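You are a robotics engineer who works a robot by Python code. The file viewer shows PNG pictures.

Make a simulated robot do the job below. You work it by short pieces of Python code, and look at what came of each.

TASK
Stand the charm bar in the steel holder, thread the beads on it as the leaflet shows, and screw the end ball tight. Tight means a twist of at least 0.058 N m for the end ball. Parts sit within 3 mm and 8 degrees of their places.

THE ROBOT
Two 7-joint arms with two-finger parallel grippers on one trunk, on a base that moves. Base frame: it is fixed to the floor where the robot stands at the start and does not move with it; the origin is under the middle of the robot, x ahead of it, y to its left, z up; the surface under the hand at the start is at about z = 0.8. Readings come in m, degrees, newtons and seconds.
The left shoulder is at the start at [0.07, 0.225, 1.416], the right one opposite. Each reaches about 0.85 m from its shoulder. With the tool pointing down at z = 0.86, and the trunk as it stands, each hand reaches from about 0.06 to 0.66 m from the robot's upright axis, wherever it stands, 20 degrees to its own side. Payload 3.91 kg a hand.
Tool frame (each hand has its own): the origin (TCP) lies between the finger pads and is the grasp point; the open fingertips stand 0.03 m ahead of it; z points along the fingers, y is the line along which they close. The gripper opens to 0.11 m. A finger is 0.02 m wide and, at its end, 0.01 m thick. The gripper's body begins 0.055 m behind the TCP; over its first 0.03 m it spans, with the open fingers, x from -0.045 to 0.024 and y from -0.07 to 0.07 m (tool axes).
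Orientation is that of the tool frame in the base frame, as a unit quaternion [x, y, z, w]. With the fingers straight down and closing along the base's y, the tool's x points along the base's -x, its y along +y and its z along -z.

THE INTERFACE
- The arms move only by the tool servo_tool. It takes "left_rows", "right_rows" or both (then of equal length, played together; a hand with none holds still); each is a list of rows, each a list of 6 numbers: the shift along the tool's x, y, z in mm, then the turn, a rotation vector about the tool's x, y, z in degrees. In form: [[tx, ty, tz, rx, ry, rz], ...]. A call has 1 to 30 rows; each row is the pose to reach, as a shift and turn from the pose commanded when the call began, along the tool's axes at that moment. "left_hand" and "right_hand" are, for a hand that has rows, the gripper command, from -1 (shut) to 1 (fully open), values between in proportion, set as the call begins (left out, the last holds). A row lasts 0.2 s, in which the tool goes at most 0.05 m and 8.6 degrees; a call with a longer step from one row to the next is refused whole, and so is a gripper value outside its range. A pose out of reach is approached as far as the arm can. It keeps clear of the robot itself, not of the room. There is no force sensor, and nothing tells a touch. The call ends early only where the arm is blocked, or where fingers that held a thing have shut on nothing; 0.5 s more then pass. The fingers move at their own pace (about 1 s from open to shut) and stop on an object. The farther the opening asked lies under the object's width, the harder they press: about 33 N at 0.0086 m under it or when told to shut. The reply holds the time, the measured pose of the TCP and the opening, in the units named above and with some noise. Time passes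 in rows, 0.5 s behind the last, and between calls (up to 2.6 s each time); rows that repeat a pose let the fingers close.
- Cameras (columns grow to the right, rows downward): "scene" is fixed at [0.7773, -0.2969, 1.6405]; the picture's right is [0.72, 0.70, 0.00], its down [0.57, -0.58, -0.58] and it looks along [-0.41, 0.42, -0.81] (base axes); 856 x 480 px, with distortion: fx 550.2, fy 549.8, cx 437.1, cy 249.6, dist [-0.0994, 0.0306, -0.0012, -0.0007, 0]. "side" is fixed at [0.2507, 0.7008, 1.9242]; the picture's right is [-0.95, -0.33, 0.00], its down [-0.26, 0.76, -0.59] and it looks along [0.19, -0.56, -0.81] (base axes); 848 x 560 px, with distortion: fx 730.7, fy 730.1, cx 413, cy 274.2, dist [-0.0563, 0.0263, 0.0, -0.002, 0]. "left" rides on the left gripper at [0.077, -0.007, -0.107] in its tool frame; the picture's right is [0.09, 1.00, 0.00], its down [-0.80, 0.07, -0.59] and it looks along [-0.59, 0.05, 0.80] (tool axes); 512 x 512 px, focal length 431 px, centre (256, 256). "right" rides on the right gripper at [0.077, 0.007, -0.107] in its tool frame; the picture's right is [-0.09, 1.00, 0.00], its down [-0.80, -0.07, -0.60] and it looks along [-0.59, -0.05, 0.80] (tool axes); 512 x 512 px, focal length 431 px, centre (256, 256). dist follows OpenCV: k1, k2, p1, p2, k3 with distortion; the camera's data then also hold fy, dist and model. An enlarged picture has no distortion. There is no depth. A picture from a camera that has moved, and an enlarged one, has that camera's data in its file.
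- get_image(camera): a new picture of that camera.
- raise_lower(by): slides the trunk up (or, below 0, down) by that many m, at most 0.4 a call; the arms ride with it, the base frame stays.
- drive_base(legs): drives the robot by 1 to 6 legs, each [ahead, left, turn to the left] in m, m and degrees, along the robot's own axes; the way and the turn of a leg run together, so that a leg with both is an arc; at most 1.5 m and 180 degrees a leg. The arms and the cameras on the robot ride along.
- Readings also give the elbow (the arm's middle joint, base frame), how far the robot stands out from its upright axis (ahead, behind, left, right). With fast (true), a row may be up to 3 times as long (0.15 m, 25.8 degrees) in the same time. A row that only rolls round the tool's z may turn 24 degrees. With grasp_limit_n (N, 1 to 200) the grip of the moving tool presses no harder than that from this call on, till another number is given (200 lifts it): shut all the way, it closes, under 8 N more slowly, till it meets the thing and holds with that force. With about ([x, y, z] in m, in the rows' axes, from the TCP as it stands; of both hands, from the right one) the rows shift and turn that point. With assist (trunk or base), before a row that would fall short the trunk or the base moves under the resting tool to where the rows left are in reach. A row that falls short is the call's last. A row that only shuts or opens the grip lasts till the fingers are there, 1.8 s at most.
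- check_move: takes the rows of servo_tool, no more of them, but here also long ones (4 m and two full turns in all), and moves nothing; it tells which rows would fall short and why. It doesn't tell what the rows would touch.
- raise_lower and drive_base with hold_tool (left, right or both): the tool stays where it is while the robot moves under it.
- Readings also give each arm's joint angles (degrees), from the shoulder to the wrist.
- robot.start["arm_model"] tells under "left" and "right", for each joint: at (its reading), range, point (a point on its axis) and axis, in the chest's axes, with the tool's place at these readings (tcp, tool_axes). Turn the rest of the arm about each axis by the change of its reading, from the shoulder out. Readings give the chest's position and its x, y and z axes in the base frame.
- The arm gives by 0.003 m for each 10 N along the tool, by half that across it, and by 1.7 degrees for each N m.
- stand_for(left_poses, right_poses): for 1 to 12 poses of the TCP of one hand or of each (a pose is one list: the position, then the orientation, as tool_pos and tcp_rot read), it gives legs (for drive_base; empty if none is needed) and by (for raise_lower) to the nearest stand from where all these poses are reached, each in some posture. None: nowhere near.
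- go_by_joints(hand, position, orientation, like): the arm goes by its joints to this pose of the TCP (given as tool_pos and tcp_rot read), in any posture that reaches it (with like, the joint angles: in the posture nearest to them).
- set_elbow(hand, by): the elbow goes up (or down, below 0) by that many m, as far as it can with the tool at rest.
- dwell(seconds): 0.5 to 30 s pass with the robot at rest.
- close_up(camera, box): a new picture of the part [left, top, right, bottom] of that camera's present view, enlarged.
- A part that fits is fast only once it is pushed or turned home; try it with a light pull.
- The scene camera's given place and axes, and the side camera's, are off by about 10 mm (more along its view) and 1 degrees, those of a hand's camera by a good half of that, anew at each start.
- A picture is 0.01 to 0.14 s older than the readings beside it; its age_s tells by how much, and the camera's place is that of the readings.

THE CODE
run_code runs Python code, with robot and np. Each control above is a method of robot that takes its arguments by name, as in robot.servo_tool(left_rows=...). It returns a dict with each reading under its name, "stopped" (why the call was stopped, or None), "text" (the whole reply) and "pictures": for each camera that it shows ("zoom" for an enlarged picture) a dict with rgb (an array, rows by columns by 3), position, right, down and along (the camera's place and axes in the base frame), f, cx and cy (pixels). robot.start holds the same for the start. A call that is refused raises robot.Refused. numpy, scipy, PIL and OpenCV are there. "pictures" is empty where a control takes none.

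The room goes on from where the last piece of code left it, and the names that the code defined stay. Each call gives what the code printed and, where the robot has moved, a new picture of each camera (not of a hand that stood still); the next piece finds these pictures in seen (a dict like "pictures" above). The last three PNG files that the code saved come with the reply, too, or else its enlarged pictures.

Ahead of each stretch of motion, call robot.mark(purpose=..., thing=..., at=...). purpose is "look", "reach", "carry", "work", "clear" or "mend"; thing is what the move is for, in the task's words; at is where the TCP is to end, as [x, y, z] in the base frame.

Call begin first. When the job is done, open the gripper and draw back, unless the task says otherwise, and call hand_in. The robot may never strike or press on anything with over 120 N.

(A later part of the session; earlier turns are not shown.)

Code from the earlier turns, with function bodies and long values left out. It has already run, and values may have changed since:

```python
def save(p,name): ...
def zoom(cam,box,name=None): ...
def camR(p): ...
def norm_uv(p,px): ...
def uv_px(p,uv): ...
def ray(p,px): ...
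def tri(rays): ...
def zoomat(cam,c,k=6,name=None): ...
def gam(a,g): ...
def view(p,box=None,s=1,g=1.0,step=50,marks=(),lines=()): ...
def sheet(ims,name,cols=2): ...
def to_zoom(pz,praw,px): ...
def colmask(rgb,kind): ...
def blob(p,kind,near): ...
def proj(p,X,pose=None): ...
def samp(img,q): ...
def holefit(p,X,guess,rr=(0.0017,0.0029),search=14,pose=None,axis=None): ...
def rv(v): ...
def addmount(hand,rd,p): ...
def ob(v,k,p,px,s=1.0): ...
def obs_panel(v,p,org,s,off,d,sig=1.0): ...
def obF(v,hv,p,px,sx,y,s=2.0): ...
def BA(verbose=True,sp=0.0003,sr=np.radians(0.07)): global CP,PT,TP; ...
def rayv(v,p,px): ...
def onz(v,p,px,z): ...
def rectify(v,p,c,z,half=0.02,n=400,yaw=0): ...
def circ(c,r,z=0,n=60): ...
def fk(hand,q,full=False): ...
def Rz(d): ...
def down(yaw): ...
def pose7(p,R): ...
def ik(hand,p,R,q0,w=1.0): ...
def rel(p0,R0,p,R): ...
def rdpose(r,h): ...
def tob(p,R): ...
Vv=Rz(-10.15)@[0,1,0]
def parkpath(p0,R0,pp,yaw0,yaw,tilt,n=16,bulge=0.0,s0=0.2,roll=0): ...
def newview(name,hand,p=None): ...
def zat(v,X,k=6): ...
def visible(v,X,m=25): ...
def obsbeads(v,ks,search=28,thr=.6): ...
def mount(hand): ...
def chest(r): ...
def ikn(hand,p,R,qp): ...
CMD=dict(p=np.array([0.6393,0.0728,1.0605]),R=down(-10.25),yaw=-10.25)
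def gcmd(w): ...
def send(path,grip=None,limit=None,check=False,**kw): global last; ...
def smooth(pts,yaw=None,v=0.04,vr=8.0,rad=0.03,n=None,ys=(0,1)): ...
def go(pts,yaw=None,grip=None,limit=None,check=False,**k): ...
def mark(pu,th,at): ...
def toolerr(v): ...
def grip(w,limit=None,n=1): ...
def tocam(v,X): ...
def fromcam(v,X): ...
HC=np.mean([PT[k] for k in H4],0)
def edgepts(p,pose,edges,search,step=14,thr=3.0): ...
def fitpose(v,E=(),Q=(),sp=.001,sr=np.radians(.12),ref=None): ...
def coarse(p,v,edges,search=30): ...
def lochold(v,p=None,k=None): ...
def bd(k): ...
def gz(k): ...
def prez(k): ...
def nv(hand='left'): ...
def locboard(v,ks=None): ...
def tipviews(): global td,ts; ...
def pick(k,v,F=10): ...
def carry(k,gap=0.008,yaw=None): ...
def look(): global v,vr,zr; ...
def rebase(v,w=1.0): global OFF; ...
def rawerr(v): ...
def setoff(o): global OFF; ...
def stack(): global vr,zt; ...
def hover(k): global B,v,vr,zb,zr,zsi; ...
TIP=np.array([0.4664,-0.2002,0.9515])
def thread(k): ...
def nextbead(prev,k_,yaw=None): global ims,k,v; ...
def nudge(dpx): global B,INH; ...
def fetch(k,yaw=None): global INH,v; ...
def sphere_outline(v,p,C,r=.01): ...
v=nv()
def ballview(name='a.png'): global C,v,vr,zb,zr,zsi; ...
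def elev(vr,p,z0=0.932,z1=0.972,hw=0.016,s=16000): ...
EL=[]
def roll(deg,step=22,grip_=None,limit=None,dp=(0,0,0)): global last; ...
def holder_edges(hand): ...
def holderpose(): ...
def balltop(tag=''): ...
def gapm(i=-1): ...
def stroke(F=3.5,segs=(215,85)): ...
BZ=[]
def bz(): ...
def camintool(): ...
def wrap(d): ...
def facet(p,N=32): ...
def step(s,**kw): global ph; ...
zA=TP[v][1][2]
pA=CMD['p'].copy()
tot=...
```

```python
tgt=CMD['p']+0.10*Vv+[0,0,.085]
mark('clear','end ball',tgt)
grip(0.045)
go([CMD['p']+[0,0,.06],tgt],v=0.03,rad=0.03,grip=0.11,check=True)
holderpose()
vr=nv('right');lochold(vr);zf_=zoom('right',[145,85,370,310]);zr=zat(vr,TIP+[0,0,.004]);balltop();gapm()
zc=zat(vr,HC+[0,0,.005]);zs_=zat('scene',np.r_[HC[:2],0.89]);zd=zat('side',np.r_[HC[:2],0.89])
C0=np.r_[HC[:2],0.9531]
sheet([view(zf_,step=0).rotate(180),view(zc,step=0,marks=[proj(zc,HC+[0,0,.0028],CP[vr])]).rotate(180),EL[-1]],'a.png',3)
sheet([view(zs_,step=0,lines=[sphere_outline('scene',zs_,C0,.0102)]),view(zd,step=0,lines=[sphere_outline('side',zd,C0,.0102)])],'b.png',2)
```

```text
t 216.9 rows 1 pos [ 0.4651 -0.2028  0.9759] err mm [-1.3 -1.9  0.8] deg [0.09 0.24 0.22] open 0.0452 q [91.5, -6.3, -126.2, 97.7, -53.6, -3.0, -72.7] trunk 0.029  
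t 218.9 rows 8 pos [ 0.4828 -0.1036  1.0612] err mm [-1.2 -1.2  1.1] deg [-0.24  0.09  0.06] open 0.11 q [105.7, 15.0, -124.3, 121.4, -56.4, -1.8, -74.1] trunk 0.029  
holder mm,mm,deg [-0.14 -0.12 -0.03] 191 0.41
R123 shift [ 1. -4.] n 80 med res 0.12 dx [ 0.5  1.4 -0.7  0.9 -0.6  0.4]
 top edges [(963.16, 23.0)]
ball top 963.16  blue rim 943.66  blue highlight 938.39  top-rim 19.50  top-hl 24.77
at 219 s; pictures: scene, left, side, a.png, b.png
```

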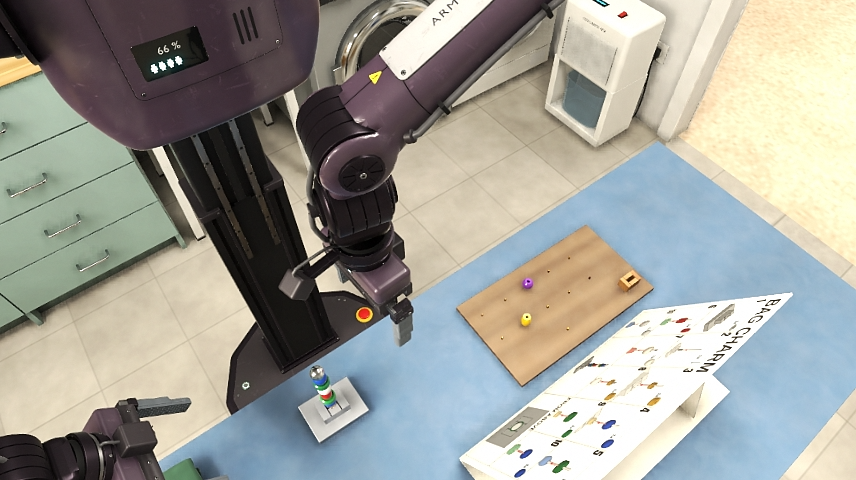

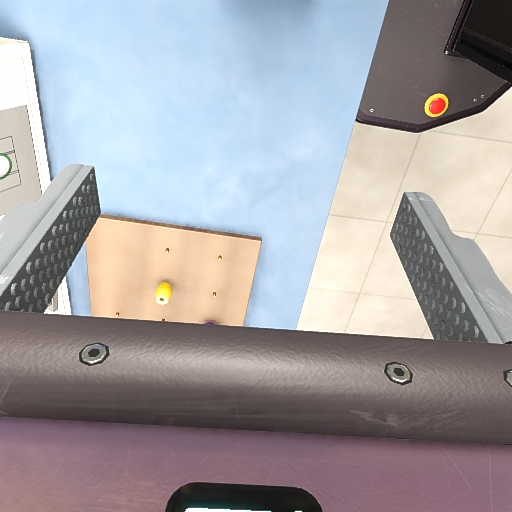

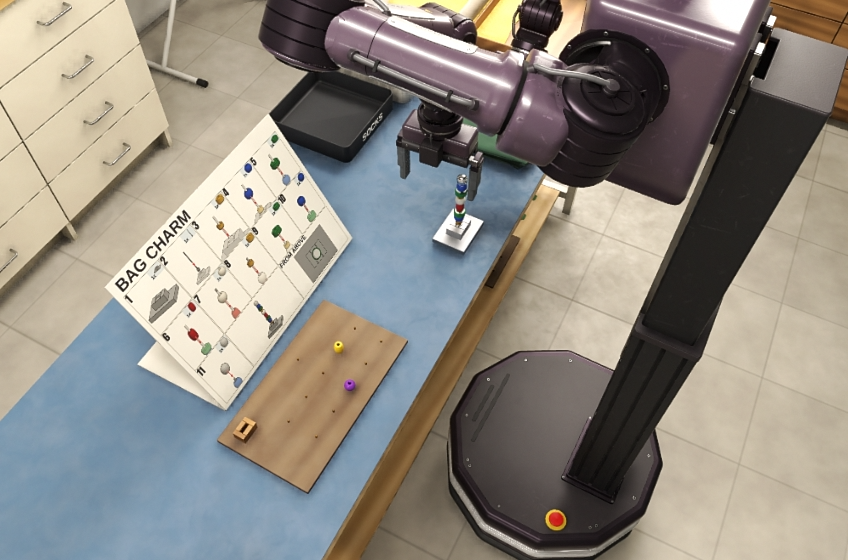

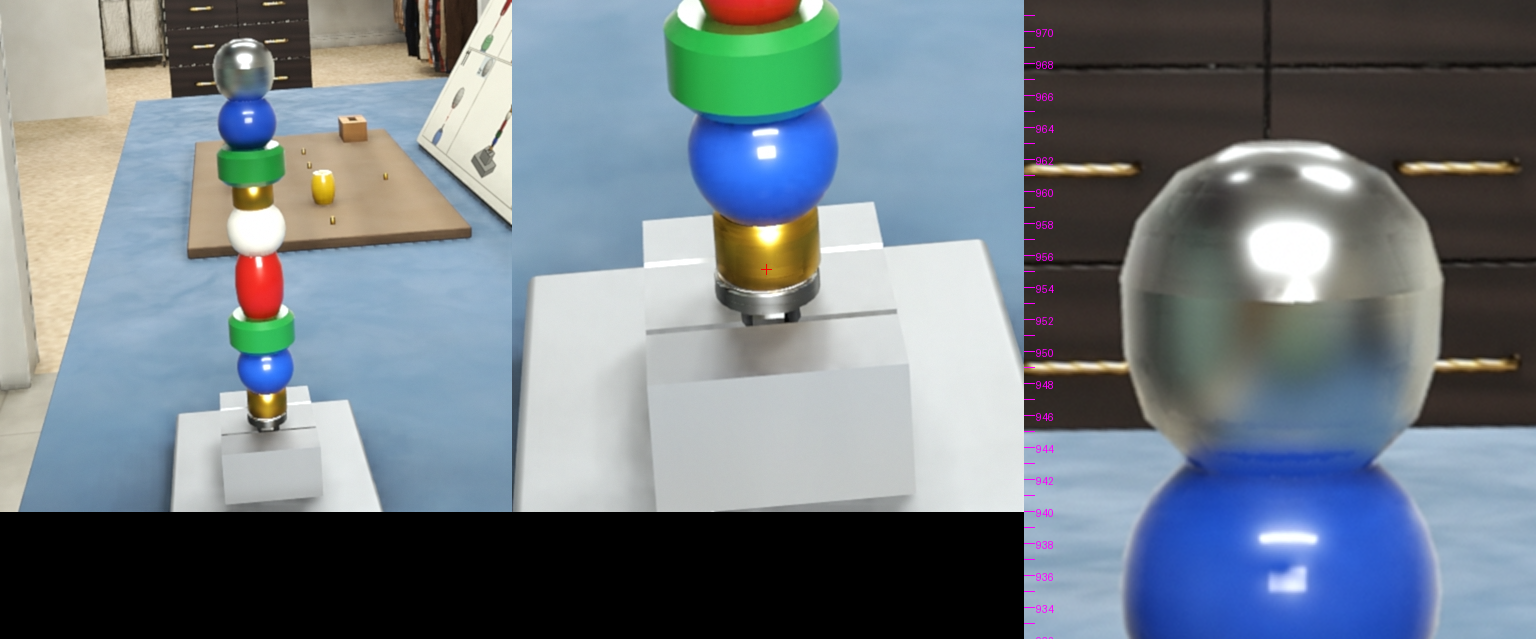

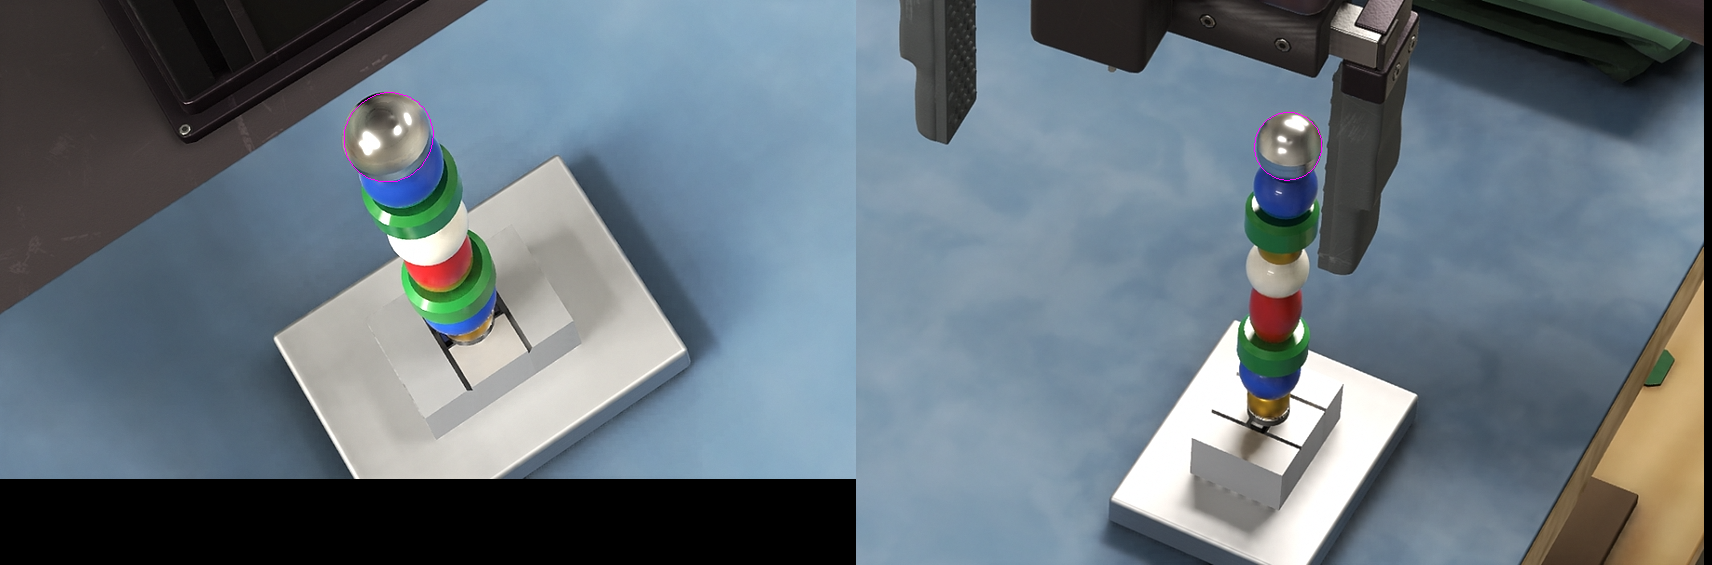

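Request:
hand_in()

```text
Handed in.
```

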